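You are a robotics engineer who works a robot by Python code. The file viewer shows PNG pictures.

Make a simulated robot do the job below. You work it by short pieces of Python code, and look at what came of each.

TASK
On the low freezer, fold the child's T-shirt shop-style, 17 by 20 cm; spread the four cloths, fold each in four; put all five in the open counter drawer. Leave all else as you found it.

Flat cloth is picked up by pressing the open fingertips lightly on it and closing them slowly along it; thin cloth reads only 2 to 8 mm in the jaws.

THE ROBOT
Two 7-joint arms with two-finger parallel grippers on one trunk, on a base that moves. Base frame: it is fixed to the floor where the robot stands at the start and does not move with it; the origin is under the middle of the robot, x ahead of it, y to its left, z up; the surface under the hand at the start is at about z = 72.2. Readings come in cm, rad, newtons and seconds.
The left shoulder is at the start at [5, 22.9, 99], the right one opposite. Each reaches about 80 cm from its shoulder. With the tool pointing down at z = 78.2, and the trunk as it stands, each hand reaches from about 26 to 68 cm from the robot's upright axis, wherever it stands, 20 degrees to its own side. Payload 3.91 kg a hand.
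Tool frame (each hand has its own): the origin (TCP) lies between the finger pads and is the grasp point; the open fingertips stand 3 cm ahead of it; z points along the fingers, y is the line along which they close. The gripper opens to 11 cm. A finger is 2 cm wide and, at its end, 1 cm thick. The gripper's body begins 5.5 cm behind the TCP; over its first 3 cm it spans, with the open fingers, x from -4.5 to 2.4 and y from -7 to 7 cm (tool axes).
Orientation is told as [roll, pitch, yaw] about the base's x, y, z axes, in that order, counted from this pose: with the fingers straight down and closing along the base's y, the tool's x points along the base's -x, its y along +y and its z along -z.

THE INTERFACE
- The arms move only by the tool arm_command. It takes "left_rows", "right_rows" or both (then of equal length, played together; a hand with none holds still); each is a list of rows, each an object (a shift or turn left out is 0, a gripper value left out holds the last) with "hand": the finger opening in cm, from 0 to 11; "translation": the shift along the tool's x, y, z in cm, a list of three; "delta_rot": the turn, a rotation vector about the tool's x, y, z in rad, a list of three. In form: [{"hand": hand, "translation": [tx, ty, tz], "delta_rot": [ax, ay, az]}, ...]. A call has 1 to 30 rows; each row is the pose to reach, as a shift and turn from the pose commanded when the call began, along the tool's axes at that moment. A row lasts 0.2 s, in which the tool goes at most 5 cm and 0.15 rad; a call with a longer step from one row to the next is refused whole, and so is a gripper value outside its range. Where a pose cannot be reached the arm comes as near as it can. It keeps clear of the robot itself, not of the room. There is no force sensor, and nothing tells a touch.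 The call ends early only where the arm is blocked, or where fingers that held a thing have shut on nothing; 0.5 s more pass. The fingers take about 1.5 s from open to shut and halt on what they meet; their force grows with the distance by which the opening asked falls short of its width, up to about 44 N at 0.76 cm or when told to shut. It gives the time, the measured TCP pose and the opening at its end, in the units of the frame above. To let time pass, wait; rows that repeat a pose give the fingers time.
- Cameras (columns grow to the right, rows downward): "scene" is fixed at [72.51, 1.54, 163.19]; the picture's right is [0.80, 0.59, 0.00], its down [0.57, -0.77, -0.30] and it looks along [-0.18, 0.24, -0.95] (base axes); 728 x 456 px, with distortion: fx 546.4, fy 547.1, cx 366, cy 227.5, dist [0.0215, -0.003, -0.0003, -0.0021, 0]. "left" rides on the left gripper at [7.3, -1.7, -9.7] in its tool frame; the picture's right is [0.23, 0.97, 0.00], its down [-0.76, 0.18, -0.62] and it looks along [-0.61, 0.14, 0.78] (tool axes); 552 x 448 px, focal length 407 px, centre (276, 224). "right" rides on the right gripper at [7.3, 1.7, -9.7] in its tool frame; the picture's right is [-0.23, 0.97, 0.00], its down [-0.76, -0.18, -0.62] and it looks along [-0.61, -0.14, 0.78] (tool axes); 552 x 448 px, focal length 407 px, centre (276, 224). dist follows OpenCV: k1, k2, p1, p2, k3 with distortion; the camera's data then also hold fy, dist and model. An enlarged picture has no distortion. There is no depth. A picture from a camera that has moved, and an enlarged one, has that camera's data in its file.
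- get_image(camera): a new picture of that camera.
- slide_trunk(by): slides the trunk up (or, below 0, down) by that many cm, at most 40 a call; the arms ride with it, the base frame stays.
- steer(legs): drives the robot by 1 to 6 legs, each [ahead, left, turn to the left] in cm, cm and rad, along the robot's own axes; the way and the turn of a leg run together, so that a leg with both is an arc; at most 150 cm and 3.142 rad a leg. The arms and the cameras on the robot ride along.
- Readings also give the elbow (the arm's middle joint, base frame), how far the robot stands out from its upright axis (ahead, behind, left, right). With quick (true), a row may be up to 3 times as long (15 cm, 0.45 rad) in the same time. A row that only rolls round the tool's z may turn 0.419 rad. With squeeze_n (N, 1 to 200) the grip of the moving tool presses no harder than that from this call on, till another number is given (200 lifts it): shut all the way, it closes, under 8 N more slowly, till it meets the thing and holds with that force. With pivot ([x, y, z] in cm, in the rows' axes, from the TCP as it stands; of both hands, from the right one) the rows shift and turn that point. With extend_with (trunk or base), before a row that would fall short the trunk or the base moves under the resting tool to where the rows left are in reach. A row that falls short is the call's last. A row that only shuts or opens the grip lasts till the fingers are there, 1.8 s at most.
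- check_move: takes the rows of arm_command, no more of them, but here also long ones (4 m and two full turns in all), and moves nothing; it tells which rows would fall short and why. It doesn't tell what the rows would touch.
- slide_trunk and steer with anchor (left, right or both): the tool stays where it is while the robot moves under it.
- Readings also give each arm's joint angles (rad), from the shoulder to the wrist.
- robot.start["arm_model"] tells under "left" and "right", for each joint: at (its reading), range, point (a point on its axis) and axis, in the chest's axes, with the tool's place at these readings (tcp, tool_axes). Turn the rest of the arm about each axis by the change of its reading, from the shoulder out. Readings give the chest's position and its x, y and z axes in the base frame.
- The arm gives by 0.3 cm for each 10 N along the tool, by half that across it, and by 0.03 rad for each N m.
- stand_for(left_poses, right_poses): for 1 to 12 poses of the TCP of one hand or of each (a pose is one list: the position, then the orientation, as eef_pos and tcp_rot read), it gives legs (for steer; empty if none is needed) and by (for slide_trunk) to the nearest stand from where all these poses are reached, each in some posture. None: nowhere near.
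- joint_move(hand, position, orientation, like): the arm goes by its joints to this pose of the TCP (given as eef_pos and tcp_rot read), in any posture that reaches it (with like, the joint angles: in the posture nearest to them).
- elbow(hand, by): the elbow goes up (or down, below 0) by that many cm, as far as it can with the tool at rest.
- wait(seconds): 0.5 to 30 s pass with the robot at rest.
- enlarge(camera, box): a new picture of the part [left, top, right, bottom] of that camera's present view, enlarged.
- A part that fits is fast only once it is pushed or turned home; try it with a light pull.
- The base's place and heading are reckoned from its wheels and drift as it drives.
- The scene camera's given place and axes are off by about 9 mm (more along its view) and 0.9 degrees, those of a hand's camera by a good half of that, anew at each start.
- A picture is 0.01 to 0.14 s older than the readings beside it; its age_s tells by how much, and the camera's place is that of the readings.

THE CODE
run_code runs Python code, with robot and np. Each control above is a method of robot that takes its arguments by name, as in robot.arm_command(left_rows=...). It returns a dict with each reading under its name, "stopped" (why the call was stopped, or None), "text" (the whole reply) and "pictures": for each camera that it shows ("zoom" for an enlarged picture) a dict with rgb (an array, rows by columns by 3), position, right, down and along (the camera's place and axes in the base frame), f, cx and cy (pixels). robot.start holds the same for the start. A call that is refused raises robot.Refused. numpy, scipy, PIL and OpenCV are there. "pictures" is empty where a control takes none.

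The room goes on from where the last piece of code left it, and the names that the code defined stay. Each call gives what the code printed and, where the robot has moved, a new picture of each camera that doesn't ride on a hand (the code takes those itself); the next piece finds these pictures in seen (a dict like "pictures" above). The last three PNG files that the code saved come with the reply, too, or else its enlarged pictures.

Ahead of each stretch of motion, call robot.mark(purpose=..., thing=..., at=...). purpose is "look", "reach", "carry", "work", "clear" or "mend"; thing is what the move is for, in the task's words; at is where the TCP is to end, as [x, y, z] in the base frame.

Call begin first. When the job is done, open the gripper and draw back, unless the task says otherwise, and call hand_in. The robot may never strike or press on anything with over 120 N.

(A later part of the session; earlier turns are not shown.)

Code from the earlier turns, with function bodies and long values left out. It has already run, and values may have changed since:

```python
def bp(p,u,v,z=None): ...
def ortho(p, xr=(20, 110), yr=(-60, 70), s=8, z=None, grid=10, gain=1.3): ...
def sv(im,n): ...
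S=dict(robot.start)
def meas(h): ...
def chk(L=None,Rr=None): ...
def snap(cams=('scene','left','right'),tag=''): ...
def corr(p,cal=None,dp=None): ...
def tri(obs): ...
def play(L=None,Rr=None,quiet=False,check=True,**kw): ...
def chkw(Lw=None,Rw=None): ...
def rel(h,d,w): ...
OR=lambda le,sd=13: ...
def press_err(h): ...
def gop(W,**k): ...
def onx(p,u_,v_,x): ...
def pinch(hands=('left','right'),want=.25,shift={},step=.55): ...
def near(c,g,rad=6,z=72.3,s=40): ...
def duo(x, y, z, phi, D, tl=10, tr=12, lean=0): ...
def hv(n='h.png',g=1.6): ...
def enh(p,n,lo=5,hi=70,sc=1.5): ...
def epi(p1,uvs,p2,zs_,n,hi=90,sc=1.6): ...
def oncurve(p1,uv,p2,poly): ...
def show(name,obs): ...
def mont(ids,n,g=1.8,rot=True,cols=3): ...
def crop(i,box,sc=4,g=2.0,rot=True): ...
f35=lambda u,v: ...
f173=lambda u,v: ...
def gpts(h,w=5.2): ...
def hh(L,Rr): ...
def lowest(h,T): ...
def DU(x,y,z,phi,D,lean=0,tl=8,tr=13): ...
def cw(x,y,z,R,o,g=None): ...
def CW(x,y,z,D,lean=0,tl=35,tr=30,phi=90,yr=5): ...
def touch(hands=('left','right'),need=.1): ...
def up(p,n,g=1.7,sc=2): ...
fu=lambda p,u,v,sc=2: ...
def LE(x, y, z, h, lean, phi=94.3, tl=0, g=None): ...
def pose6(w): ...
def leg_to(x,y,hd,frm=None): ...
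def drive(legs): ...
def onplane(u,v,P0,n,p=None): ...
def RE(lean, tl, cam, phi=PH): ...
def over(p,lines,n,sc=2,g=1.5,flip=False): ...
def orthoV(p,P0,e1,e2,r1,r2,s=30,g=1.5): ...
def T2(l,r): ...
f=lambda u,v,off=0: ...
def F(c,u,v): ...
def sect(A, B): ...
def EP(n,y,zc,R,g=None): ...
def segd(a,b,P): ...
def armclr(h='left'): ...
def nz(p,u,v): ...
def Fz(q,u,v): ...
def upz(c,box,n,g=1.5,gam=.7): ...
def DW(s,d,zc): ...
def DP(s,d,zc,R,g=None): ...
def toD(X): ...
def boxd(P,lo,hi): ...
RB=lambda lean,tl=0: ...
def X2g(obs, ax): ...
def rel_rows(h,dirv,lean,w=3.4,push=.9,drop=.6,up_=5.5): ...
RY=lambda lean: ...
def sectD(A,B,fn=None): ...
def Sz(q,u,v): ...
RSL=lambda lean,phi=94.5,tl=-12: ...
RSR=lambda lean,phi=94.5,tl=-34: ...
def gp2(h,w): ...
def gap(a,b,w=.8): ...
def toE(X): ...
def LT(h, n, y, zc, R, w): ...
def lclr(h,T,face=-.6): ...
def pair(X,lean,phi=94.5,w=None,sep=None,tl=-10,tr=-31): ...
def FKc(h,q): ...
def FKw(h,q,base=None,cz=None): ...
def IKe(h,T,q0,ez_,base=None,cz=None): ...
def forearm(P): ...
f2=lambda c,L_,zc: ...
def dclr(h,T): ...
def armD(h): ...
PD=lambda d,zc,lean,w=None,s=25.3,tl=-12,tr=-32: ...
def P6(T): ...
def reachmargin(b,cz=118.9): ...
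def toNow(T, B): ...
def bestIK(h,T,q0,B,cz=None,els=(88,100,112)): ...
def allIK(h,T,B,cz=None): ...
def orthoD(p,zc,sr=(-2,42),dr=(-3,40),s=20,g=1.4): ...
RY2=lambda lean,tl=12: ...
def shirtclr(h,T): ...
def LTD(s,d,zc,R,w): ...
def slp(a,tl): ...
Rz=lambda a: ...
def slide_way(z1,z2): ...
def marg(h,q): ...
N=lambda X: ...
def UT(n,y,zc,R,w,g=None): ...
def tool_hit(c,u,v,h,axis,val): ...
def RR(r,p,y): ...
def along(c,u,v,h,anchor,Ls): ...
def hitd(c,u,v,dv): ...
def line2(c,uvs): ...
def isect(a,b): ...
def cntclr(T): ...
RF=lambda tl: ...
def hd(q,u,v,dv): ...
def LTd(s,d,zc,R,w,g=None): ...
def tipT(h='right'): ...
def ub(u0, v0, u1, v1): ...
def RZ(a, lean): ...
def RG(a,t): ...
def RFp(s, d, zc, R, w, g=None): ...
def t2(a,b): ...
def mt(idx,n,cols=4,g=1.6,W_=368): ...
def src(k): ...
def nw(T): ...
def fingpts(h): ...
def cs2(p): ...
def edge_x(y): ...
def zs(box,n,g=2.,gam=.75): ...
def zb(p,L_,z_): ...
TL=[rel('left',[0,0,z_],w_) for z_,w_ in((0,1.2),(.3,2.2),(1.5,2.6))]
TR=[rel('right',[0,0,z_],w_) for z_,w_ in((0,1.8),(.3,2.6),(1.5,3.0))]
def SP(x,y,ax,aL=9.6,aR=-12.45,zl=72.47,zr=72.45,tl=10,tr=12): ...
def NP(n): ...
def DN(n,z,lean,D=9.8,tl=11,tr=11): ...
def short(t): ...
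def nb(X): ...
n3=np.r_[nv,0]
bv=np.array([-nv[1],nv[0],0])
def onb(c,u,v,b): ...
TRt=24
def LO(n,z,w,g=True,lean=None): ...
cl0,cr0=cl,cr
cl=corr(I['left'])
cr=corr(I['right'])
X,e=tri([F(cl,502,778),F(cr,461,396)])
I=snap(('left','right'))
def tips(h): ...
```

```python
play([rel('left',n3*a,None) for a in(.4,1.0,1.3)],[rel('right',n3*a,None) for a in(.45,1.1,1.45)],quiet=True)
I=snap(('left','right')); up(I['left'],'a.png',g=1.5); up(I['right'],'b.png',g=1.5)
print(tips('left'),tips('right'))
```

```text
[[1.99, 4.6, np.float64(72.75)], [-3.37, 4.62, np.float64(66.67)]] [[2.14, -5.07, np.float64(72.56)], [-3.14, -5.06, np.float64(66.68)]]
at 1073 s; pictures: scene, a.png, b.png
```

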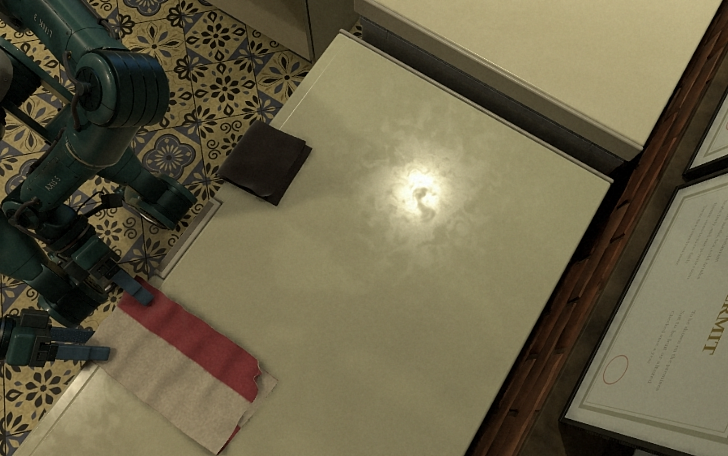

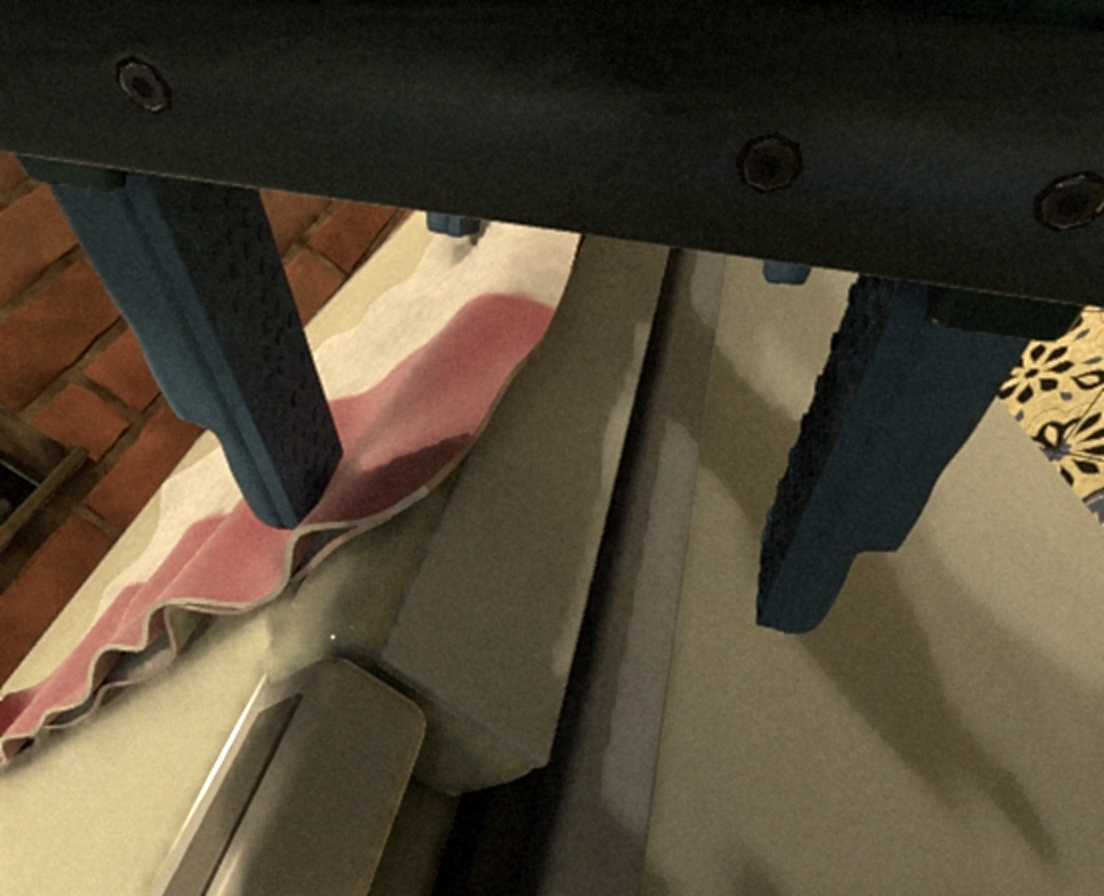

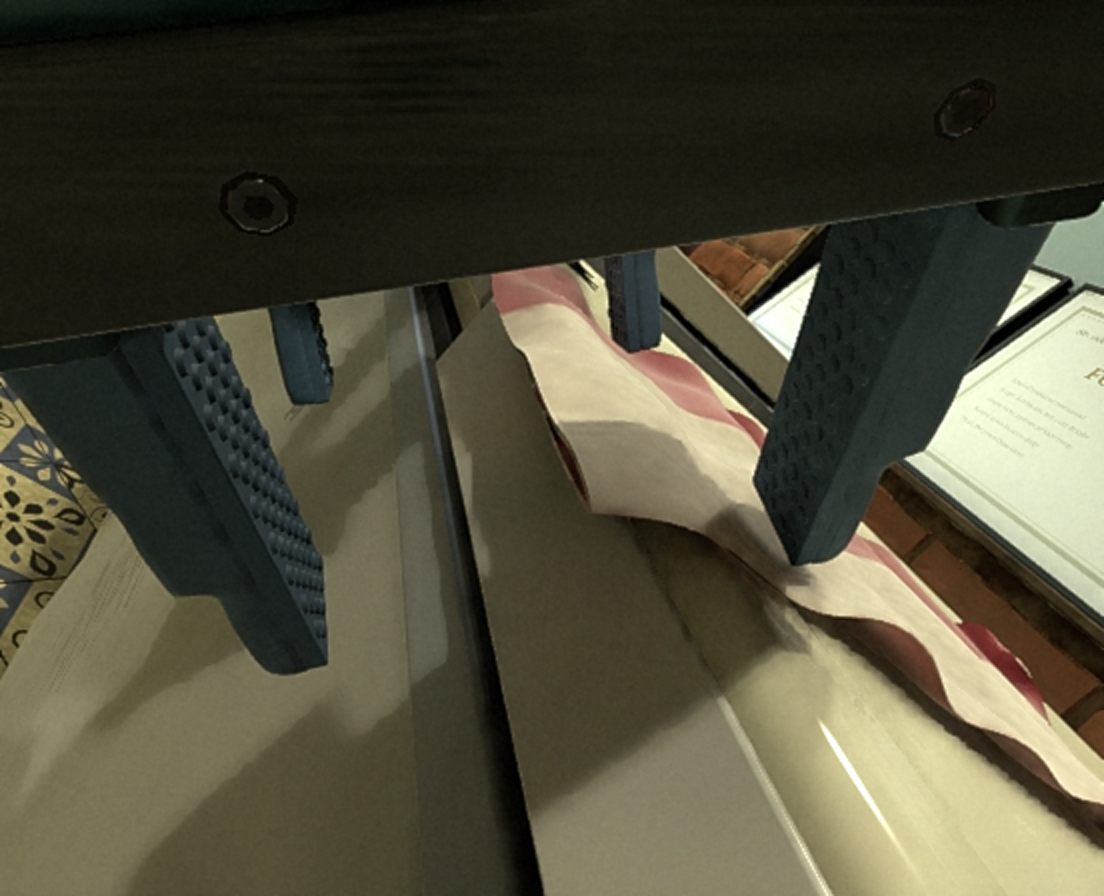

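```python
cl=corr(I['left']); cr=corr(I['right'])
print(onb(cr,593,514,-7.3),onb(cl,427,490,6.5)); X,e=tri([F(cl,555,310),F(cr,500,314)]); print(nb(X),X[2],e)
W=[LO(-2.7,67.6,7.1),LO(-2.1,68.4,6.1),LO(-1.5,69.2,5.1),LO(-1.1,70.0,4.2),LO(-1.0,70.8,3.4),LO(-1.0,71.5,2.7)]
L=[w[0] for w in W]; Rr=[w[1] for w in W]; print(lclr('left',L)[:,0],lclr('right',Rr)[:,0])
play(L,Rr,quiet=True)
I=snap(('left','right')); up(I['left'],'a.png',g=1.5); up(I['right'],'b.png',g=1.5)
print(tips('left'),tips('right'))
```

```text
[-1.97, 71.28] [-2.04, 72.43]
[-2.16, 0.96] 71.58126534315046 [0.06, 0.06]
[0.68 0.74 0.34 0.   0.   0.  ] [0.65 0.51 0.   0.   0.   0.  ]
[[0.86, 4.63, np.float64(73.44)], [-0.95, 4.63, np.float64(71.43)]] [[0.88, -5.05, np.float64(73.74)], [-0.95, -5.06, np.float64(71.69)]]
at 1075 s; pictures: scene, a.png, b.png
```

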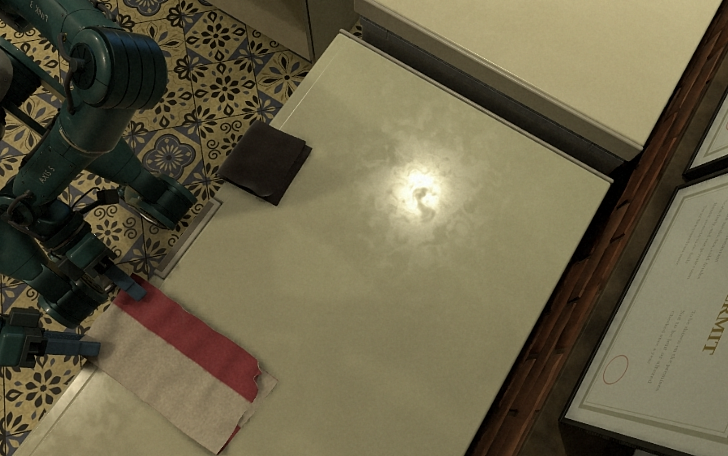

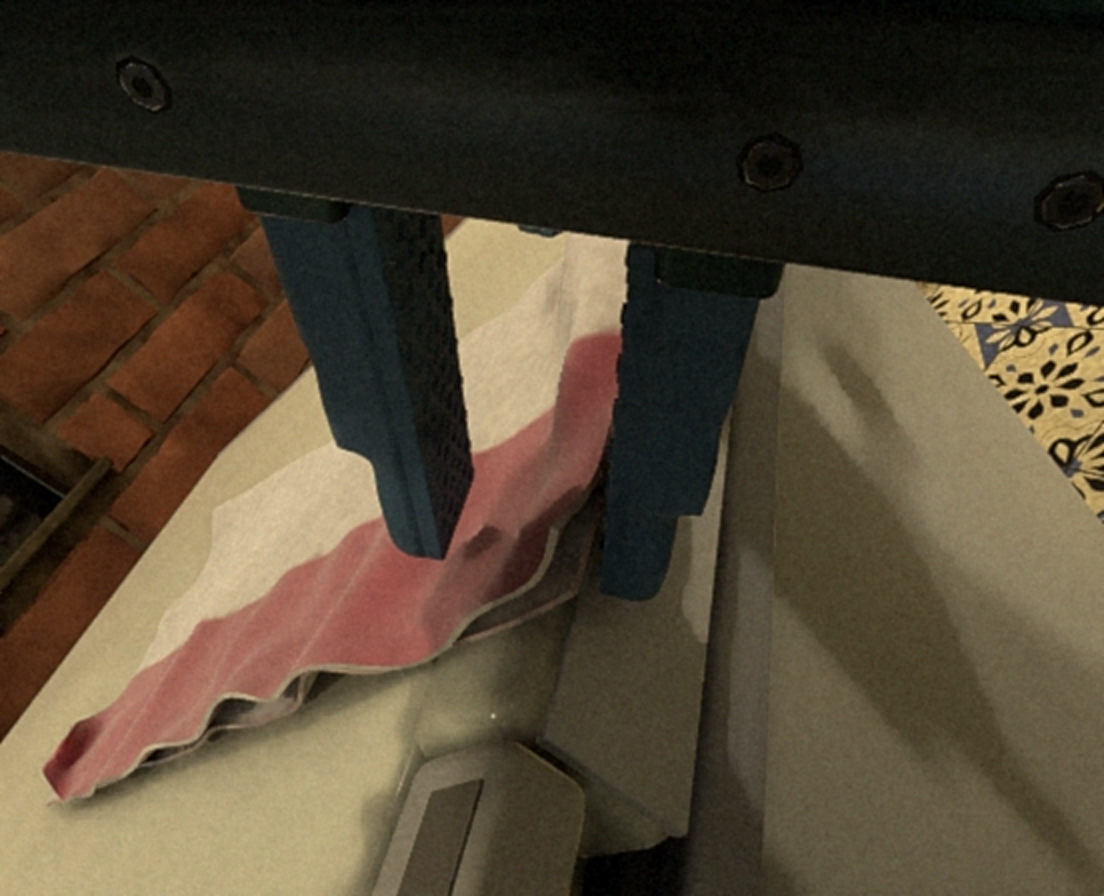

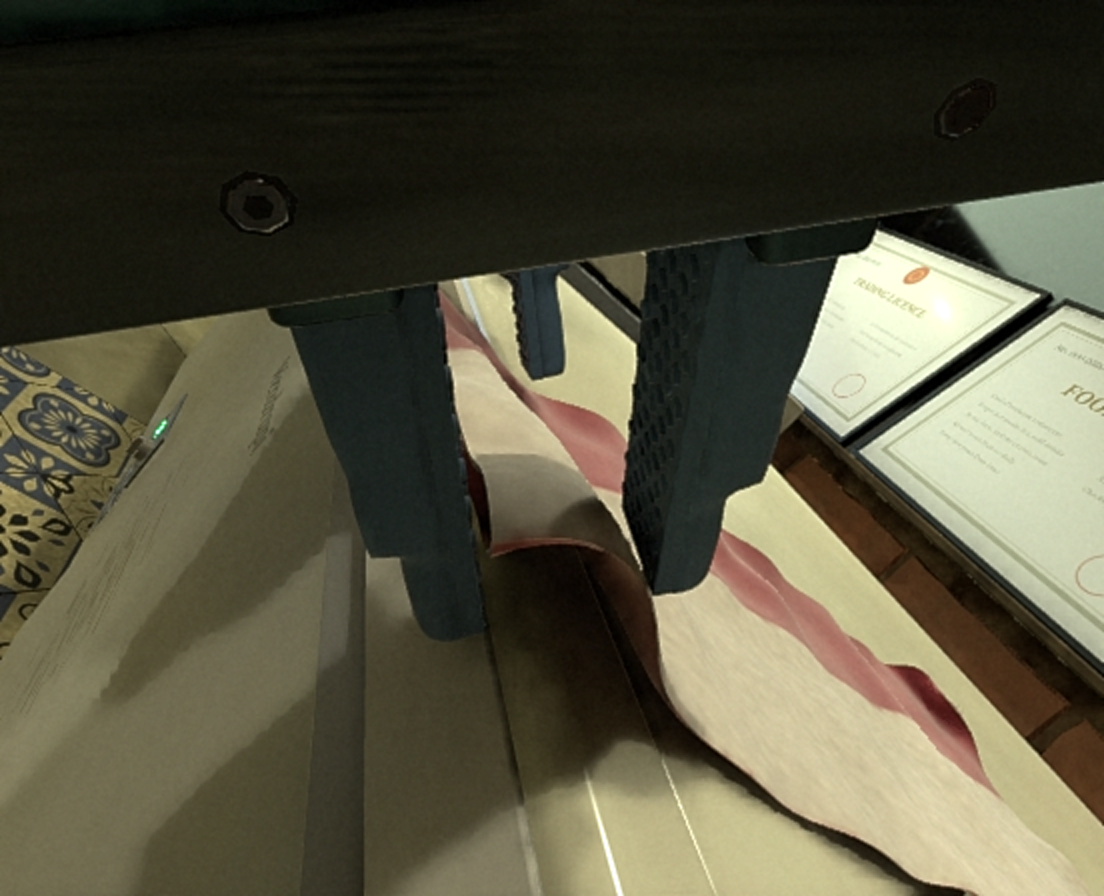

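```python
W=[LO(-1.05,72.5,2.5),LO(-1.15,73.4,2.1),LO(-1.2,74.0,1.5),LO(-1.1,74.4,0.7),LO(-.95,74.6,0),LO(-.95,74.6,0),LO(-.95,74.6,0)]
play([w[0] for w in W],[w[1] for w in W])
I=snap(('left','right')); up(I['left'],'a.png',g=1.5); up(I['right'],'b.png',g=1.5)
```

```text
left pos [31.09 -5.89 76.52] rpy [ 48.2  -5.5 -90.3] w 0.25 err [ 0.09 -0.07 -0.03] aerr 0.003 elb [28.18, 15.5, 108.5]
  right pos [ 32.32 -17.09  76.64] rpy [-50.6 -15.7 113.9] w 0.25 err [ 0.05 -0.03  0.09] aerr 0.002 elb [4.39, -50.71, 81.61]
  t 1077.0 chest [-6.87, -4.47, 101.04] base [-6.83, -4.53, 0.003]
at 1077 s; pictures: scene, a.png, b.png
```

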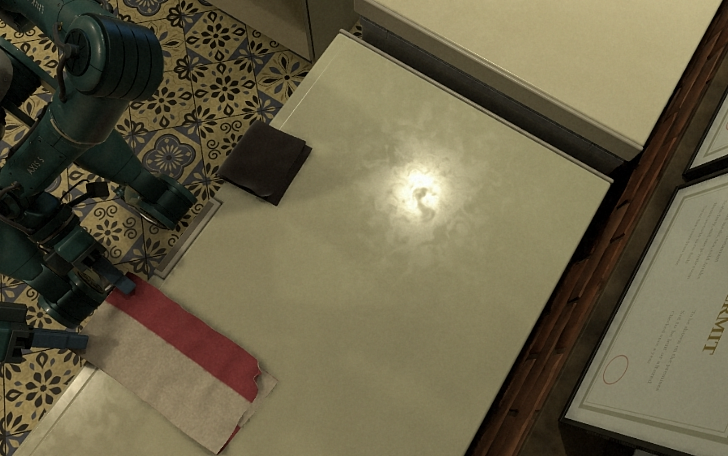

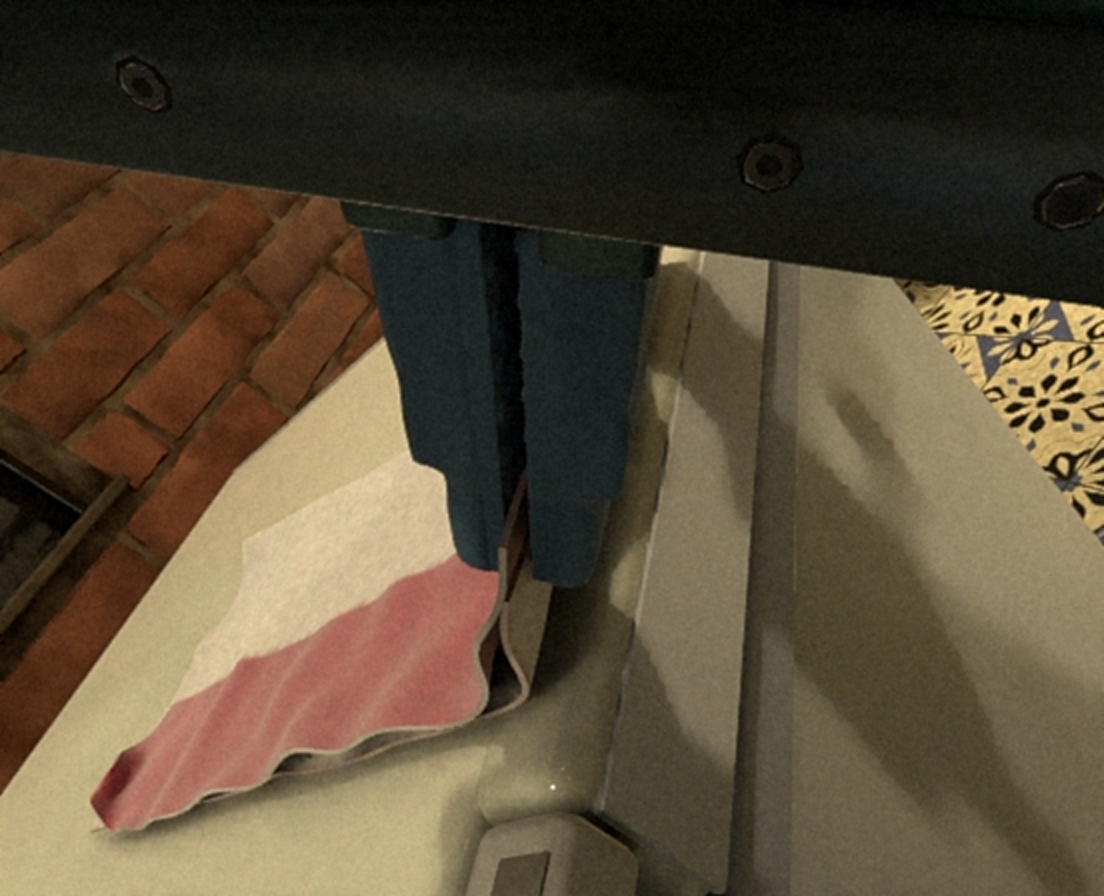

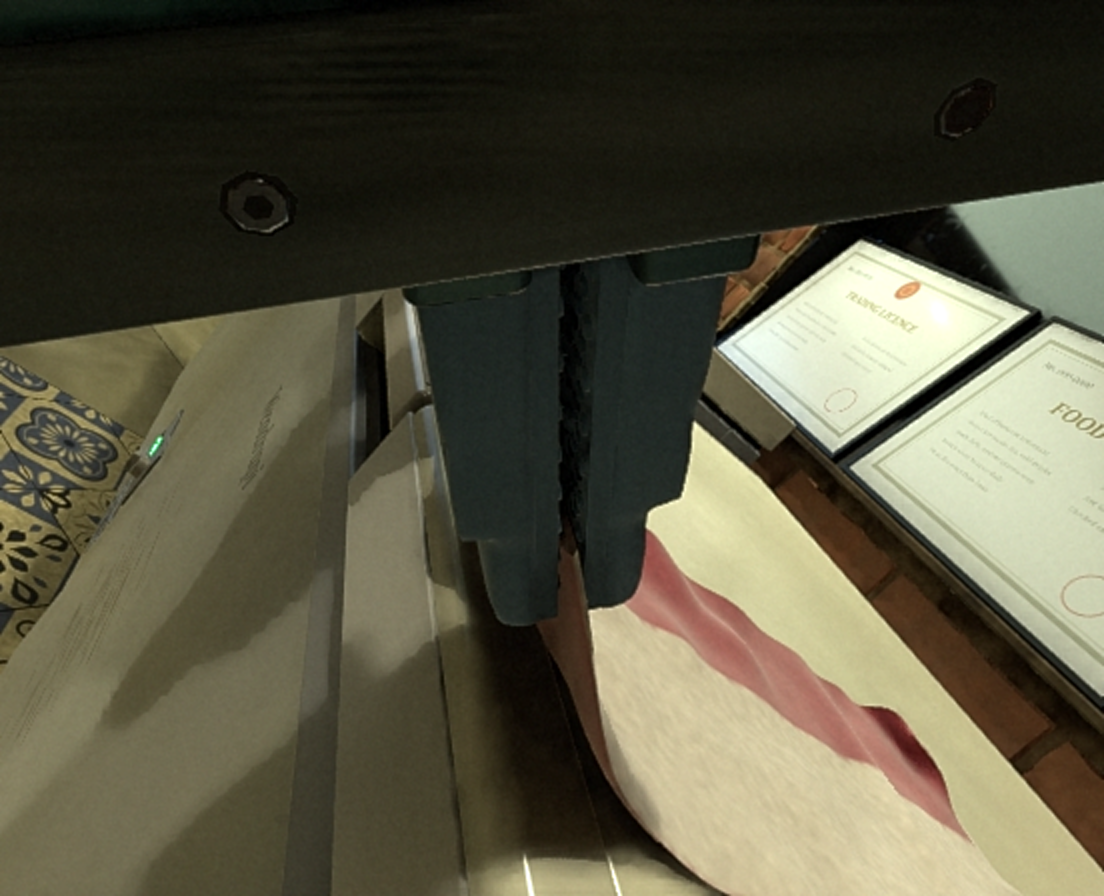

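```python
def HO(n,z,le,db=0,dphi=0,g=None):
    a,b=DU(*(NP(n)+(-0.15+db)*bv[:2]),z,95.6+dphi,9.7,le,8,TRt); return (a[0],a[1],g),(b[0]+[0,0,.15],b[1],g)
robot.mark(purpose='work',thing='striped cloth (second fold, end over end)',at=list(np.round(HO(10.3,73.8,-32)[0][0],1)))
W=[HO(-2.2,79,34),HO(-3,84,18),HO(-3,86.8,6)]
W2=[HO(2.5,84,-14),HO(6.5,80.3,-25),HO(9.2,76.5,-30),HO(10.3,73.8,-32)]
print(short(chkw([w[0] for w in W+W2],[w[1] for w in W+W2])))
gop(W,v=2.0,w=.11)
I=snap(); up(I['left'],'a.png',g=1.5); up(I['right'],'b.png',g=1.5)
sv(ortho(cs2(I['scene']),(28,58),(-24,4),s=26,z=72.6,grid=2,gain=1.6),'o.png')
```

```text
OK
  left pos [30.9  -5.9  89.69] rpy [  6.4  -8.2 -85.5] w 0.25 err [ 0.08 -0.06 -0.02] aerr 0.009 elb [25.72, 26.11, 113.21]
  right pos [ 32.   -17.07  89.73] rpy [ -6.6 -24.   98.4] w 0.25 err [0.06 0.02 0.1 ] aerr 0.003 elb [19.49, -46.81, 89.7]
  t 1079.3 chest [-6.87, -4.47, 101.04] base [-6.83, -4.53, 0.003]
at 1079 s; pictures: scene, a.png, b.png, o.png
```

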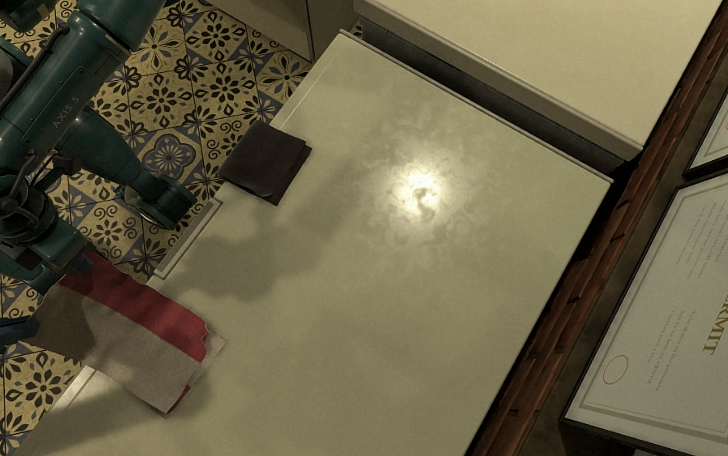

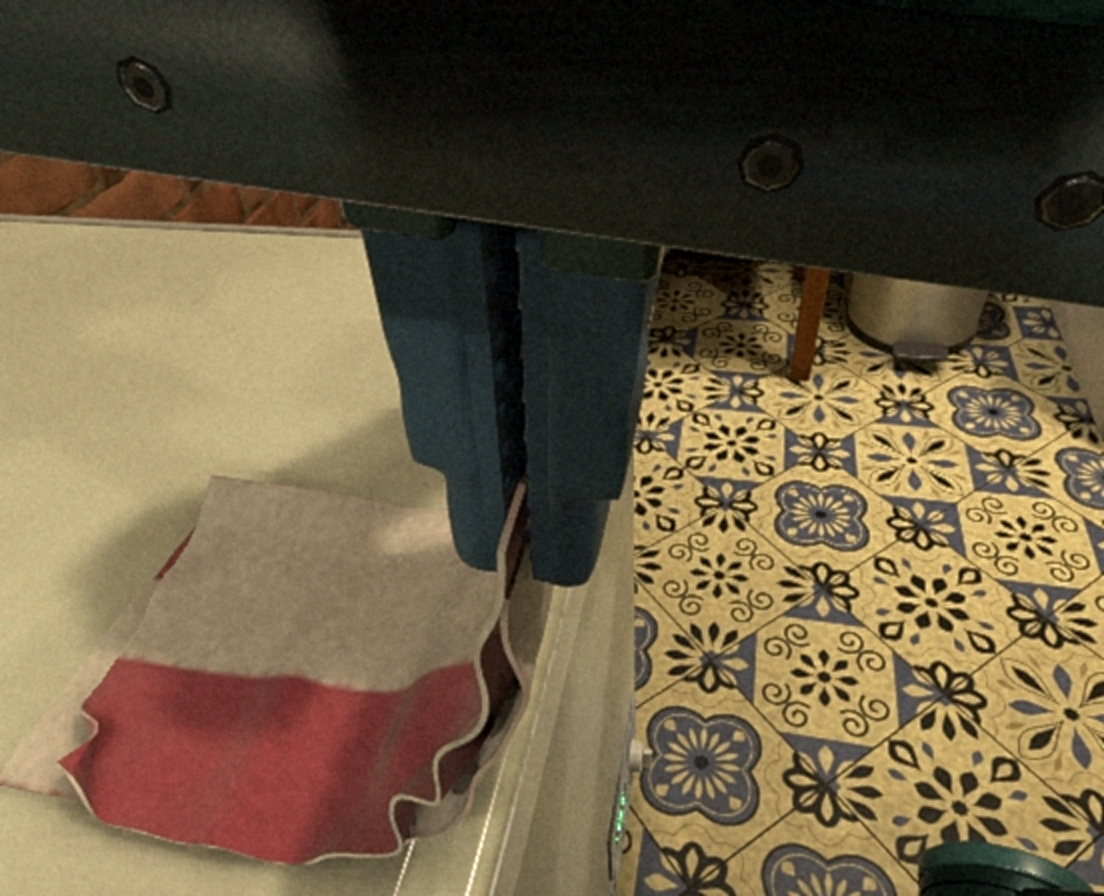

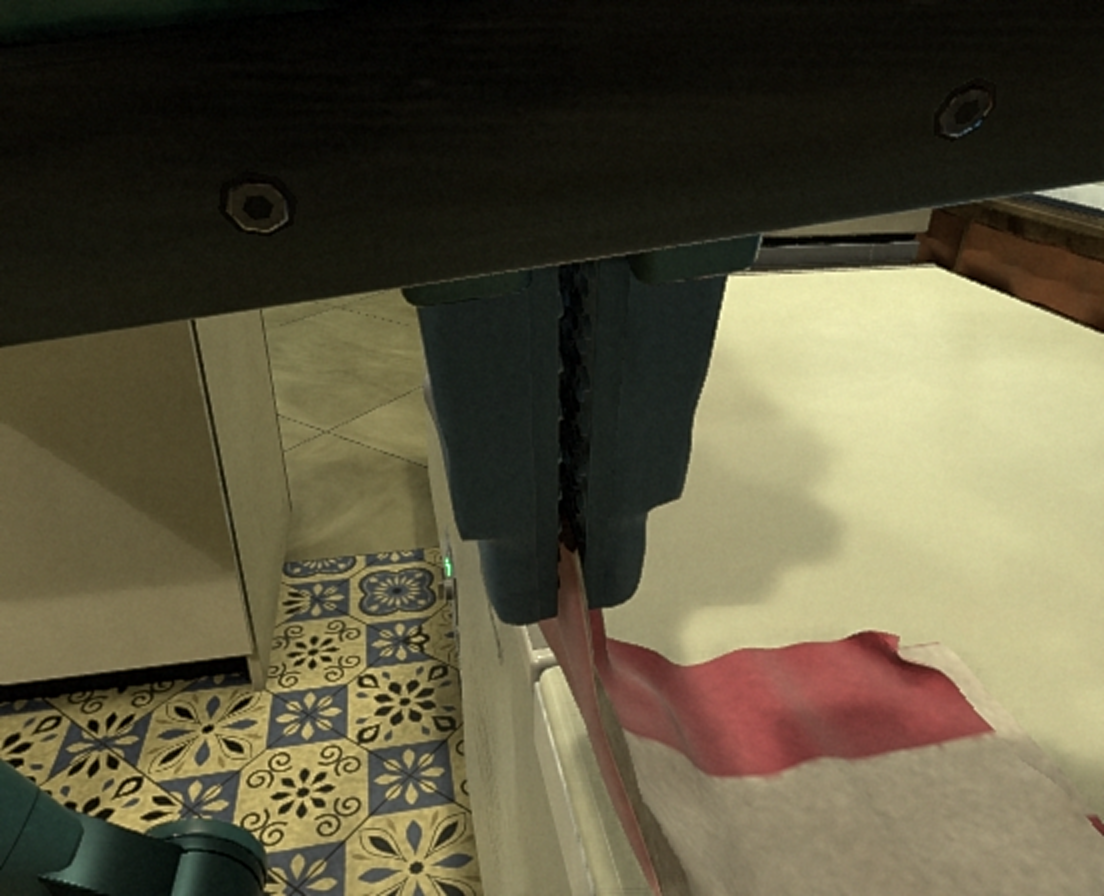

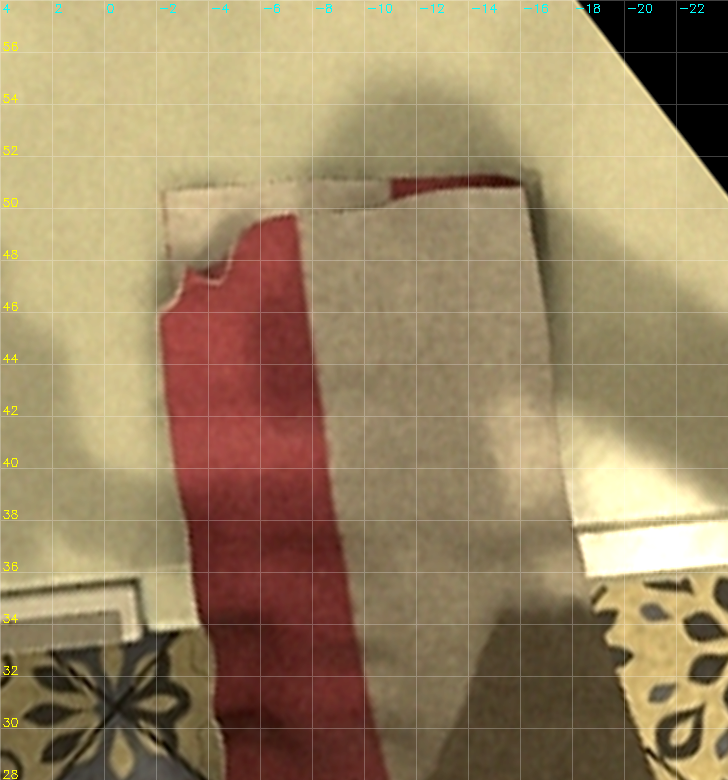

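```python
W=[HO(-4.2,89.6,0)]
print(short(chkw([w[0] for w in W+W2],[w[1] for w in W+W2])))
gop(W,v=1.4,w=.1,quiet=True)
I=snap(('scene','left')); cs=cs2(I['scene']); sv(ortho(cs,(28,58),(-24,4),s=26,z=72.6,grid=2,gain=1.6),'o.png'); up(I['left'],'a.png',g=1.5)
```

```text
OK
at 1081 s; pictures: scene, o.png, a.png
```

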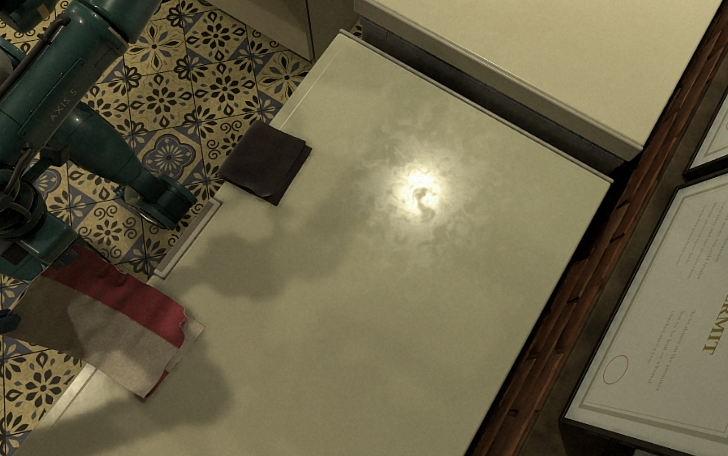

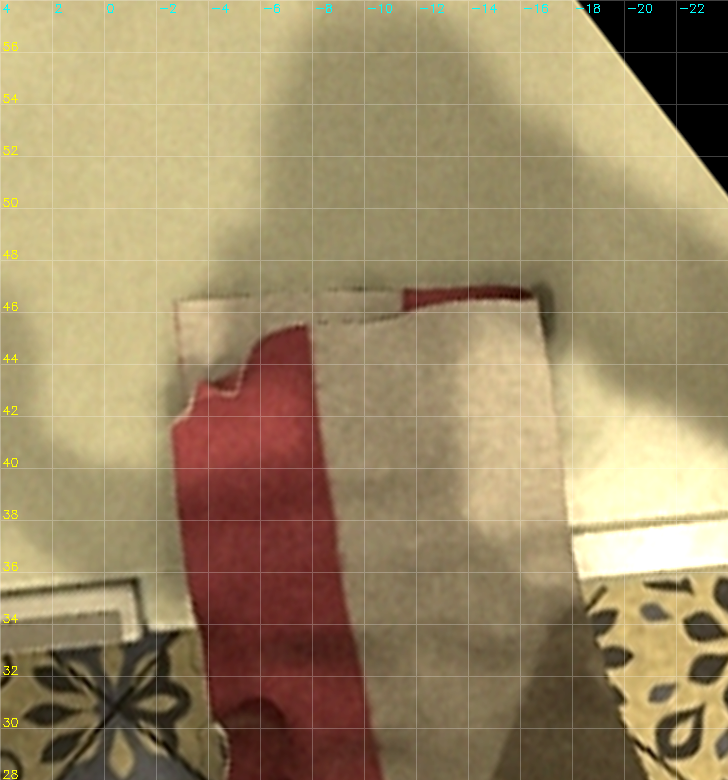

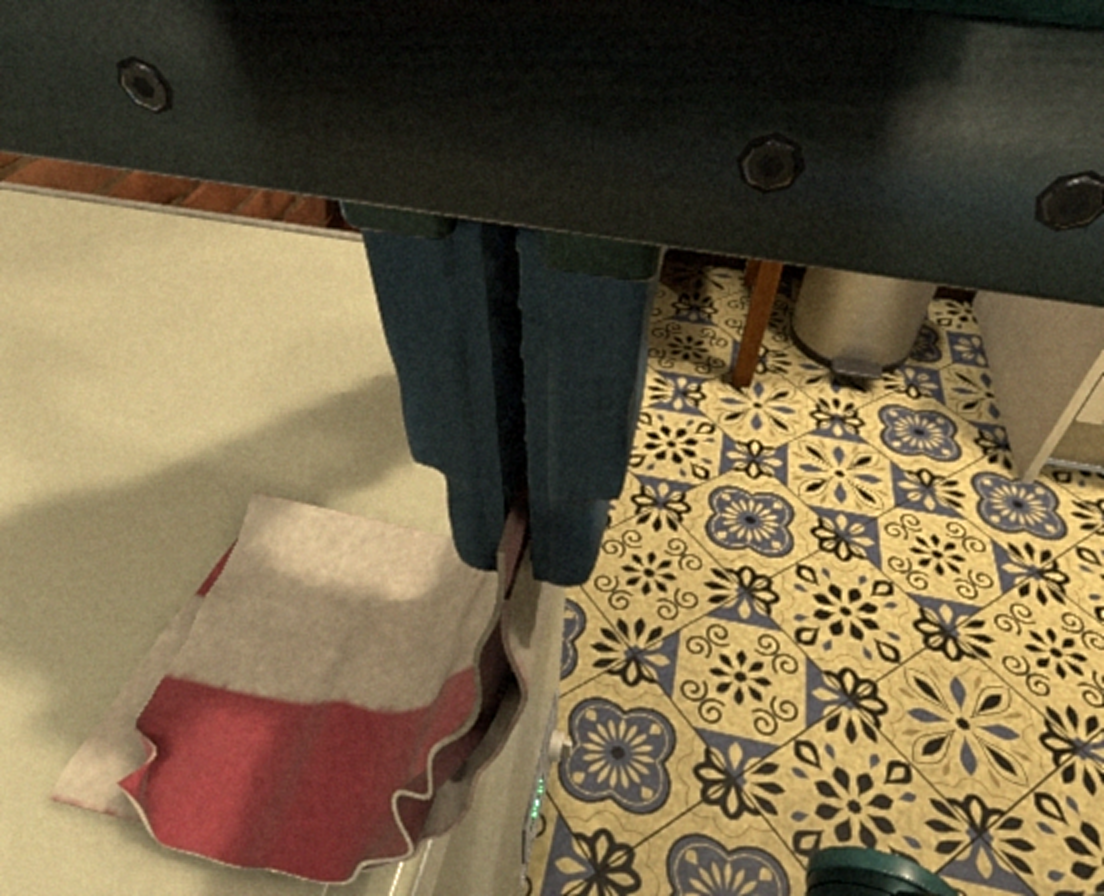

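```python
W=[HO(-.5,87,-10),HO(3.5,83.8,-19),HO(7,80.2,-27),HO(9.2,77.3,-31)]
gop(W,v=2.0,w=.1)
I=snap(); up(I['left'],'a.png',g=1.5); up(I['right'],'b.png',g=1.5)
pz=zs([50,260,250,420],'c.png',1.6,.75)
```

```text
left pos [44.79 -4.57 79.82] rpy [-31.2  -6.8 -80.3] w 0.25 err [ 0.03 -0.1   0.02] aerr 0.001 elb [29.0, 14.99, 99.39]
  right pos [ 45.77 -15.72  79.85] rpy [ 33.3 -20.3  82.8] w 0.25 err [0.02 0.02 0.09] aerr 0.003 elb [27.8, -34.29, 95.11]
  t 1084.0 chest [-6.88, -4.45, 100.97] base [-6.83, -4.53, 0.003]
at 1084 s; pictures: scene, a.png, b.png, c.png
```

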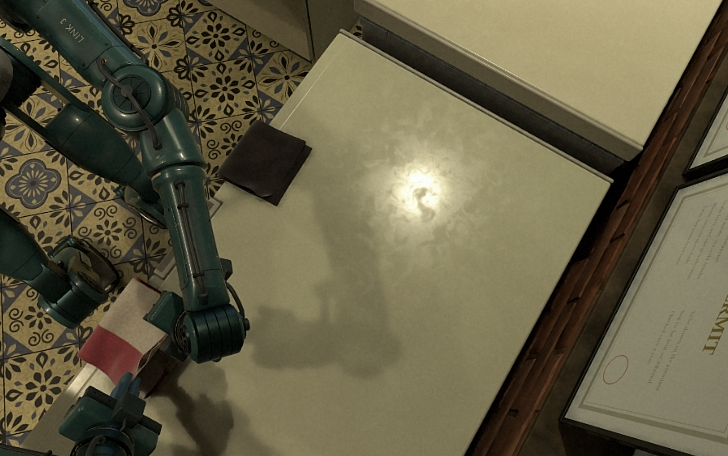

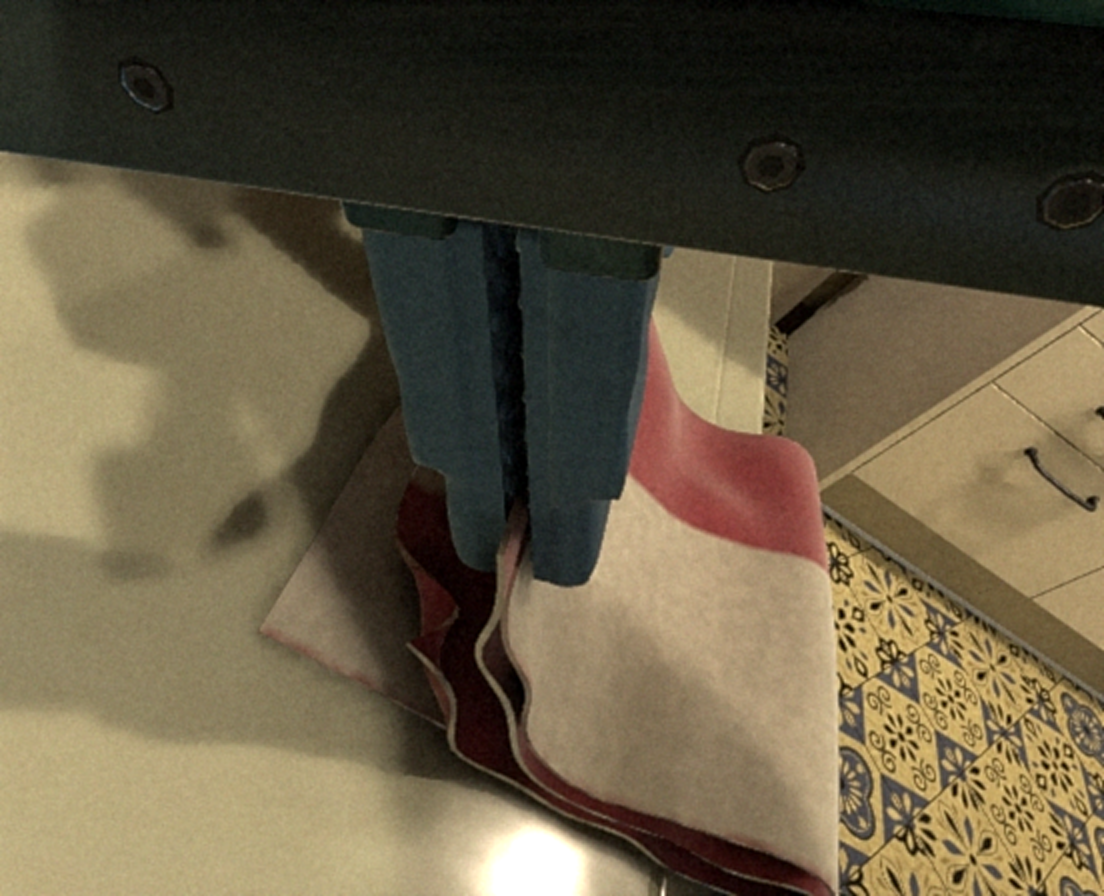

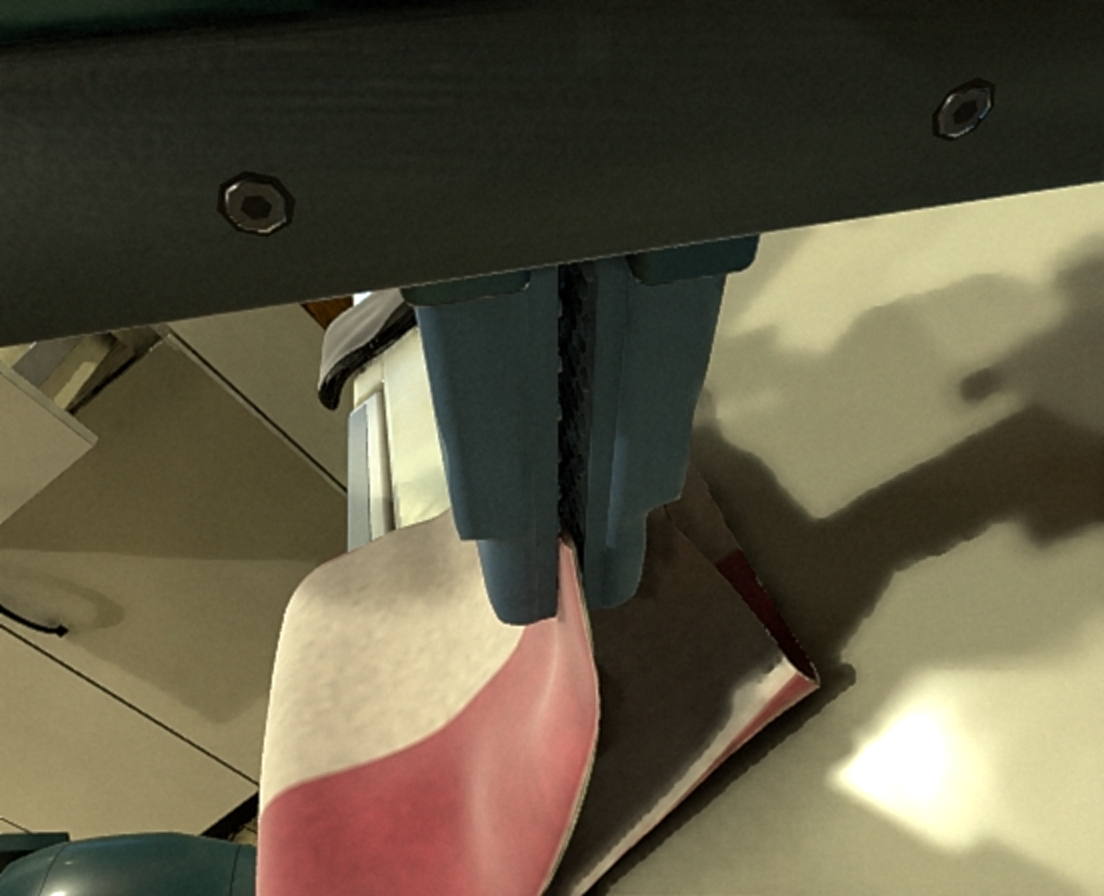

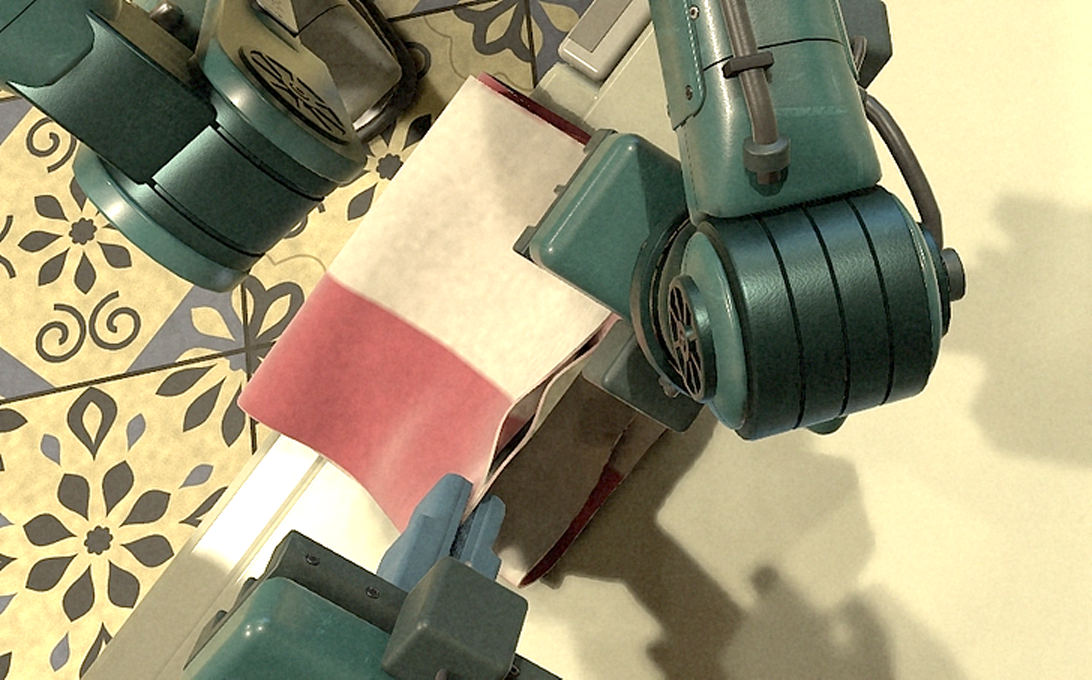

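```python
cl=corr(I['left']); cr=corr(I['right'])
print('bottom free corner',nb(bp(*F(cl,262,631),72.35)),'edge',nb(bp(*F(cl,440,722),72.35)),nb(bp(*F(cl,400,410),72.35)))
print('fold corner',nb(bp(*F(cr,818,684),72.7)),nb(bp(*F(cr,600,880),72.5)),nb(bp(*F(cr,738,550),72.35)),nb(bp(*F(cr,716,565),72.6)))
print('dog ear',[onb(cl,u,v,b) for u,v,b in((408,645,6.6),(455,612,5.5),(398,540,3.8),(452,748,7.2))])
print('held corners',onb(cl,502,550,6.9),onb(cl,505,600,6.3),onb(cr,566,536,-7.0),tips('left'),tips('right'))
print('spine',[nb(bp(pz,(u+.5)/1.5-.5,(v+.5)/1.5-.5,73.0)) for u,v in((473,75),(327,273),(240,403))])
```

```text
bottom free corner [12.3, 6.29] edge [8.14, 6.28] [12.03, -0.8]
fold corner [11.55, -6.31] [6.08, -6.97] [11.84, -1.71] [11.22, -1.96]
dog ear [[10.1, 75.11], [9.48, 75.08], [10.86, 73.8], [8.12, 73.51]]
held corners [10.37, 79.25] [9.41, 77.37] [10.11, 79.21] [[9.11, 4.6, np.float64(77.38)], [9.33, 4.6, np.float64(77.25)]] [[9.12, -4.99, np.float64(77.6)], [9.33, -4.99, np.float64(77.47)]]
spine [[-2.15, 6.75], [-1.87, -2.16], [-1.42, -7.59]]
at 1084 s; pictures: none, as the robot has not moved
```

```python
W=[HO(9.0,75.6,-33,.15,-1),HO(9.3,74.4,-34,.2,-1.8),HO(9.7,73.95,-35,.2,-1.8)]
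print(short(chkw([w[0] for w in W],[w[1] for w in W])))
gop(W,v=1.0,w=.06)
I=snap(('left','right')); up(I['left'],'a.png',g=1.6); up(I['right'],'b.png',g=1.6)
TL=rel_rows('left',n3,35,w=3.2,push=.8,drop=0.0,up_=5.0)[1:]; TR=rel_rows('right',n3,35,w=3.2,push=.8,drop=0.0,up_=5.0)[1:]
print(short(chk(TL,TR)))
```

```text
left hand would fall short: row 3 (row 3: the arm is stretched; short by 0.7 cm and 0.017 rad; the last pose is in reach with the 
Traceback (most recent call last):
  File "code524", line 3, in <module>
    gop(W,v=1.0,w=.06)
    ~~~^^^^^^^^^^^^^^^
  File "code63", line 8, in gop
    def gop(W,**k): return go([w[0] for w in W],[w[1] for w in W],**k)
                           ~~^^^^^^^^^^^^^^^^^^^^^^^^^^^^^^^^^^^^^^^^^
  File "code4", line 86, in go
    L,Rr=plan(Lw,Rw,v,w,ease); return play(L,Rr,quiet=quiet,**kw)
                                      ~~~~^^^^^^^^^^^^^^^^^^^^^^^
  File "code14", line 8, in play
    if 'every row is in reach' not in t: raise RuntimeError(t)
                                         ^^^^^^^^^^^^^^^^^^^^^
RuntimeError: left hand would fall short: row 4, 5 (row 4: the arm is stretched; short by 0.3 cm and 0.0 rad; the last pose is in reach with the trunk moved by -10.0 cm; with extend_with the robot looks for a place from which the rows are in reach)
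at 1084 s; pictures: scene
```

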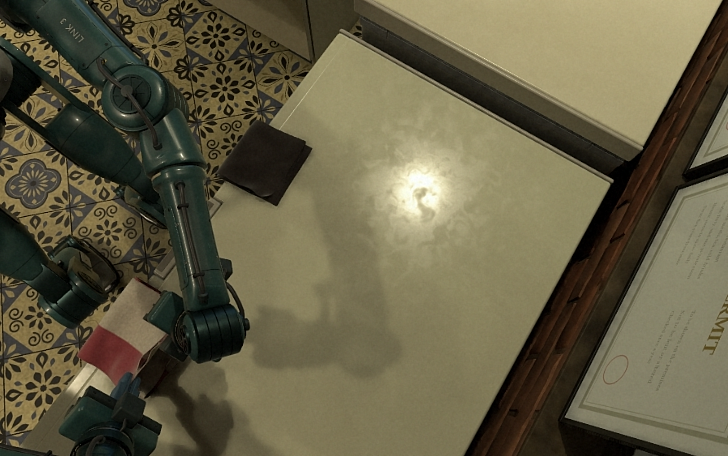

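```python
W=[HO(9.0,75.6,-30,.15,-1),HO(9.3,74.4,-29.5,.2,-1.8),HO(9.7,73.95,-29,.2,-1.8)]
WR=[]
for ww,k,zz,le in((1.4,0,0,29),(2.4,.3,0,28),(3.2,.7,.1,26.5),(3.2,1.2,.4,24.5),(3.2,1.7,1.6,22),(3.2,1.9,3.4,20),(3.2,1.9,5.2,18)):
    c_,s_=np.cos(np.radians(le)),np.sin(np.radians(le)); WR.append(HO(9.7+(ww-.3)/2*c_+.8*k,73.95+(ww-.3)/2*s_+zz,-le,.2,-1.8,g=ww))
t=short(chkw([w[0] for w in W+WR],[w[1] for w in W+WR])); print(t)
if t=='OK':
    gop(W,v=1.0,w=.06)
    I=snap(('left','right')); up(I['left'],'a.png',g=1.6); up(I['right'],'b.png',g=1.6)
```

```text
OK
  left pos [45.35 -4.4  76.46] rpy [-29.1  -6.9 -82.5] w 0.25 err [ 0.03 -0.14 -0.05] aerr 0.004 elb [28.69, 13.91, 97.69]
  right pos [ 46.   -15.59  76.49] rpy [ 31.6 -20.7  81.4] w 0.25 err [ 0.04 -0.04  0.03] aerr 0.006 elb [27.4, -34.52, 93.6]
  t 1085.4 chest [-6.88, -4.45, 100.97] base [-6.83, -4.53, 0.003]
at 1086 s; pictures: scene, a.png, b.png
```

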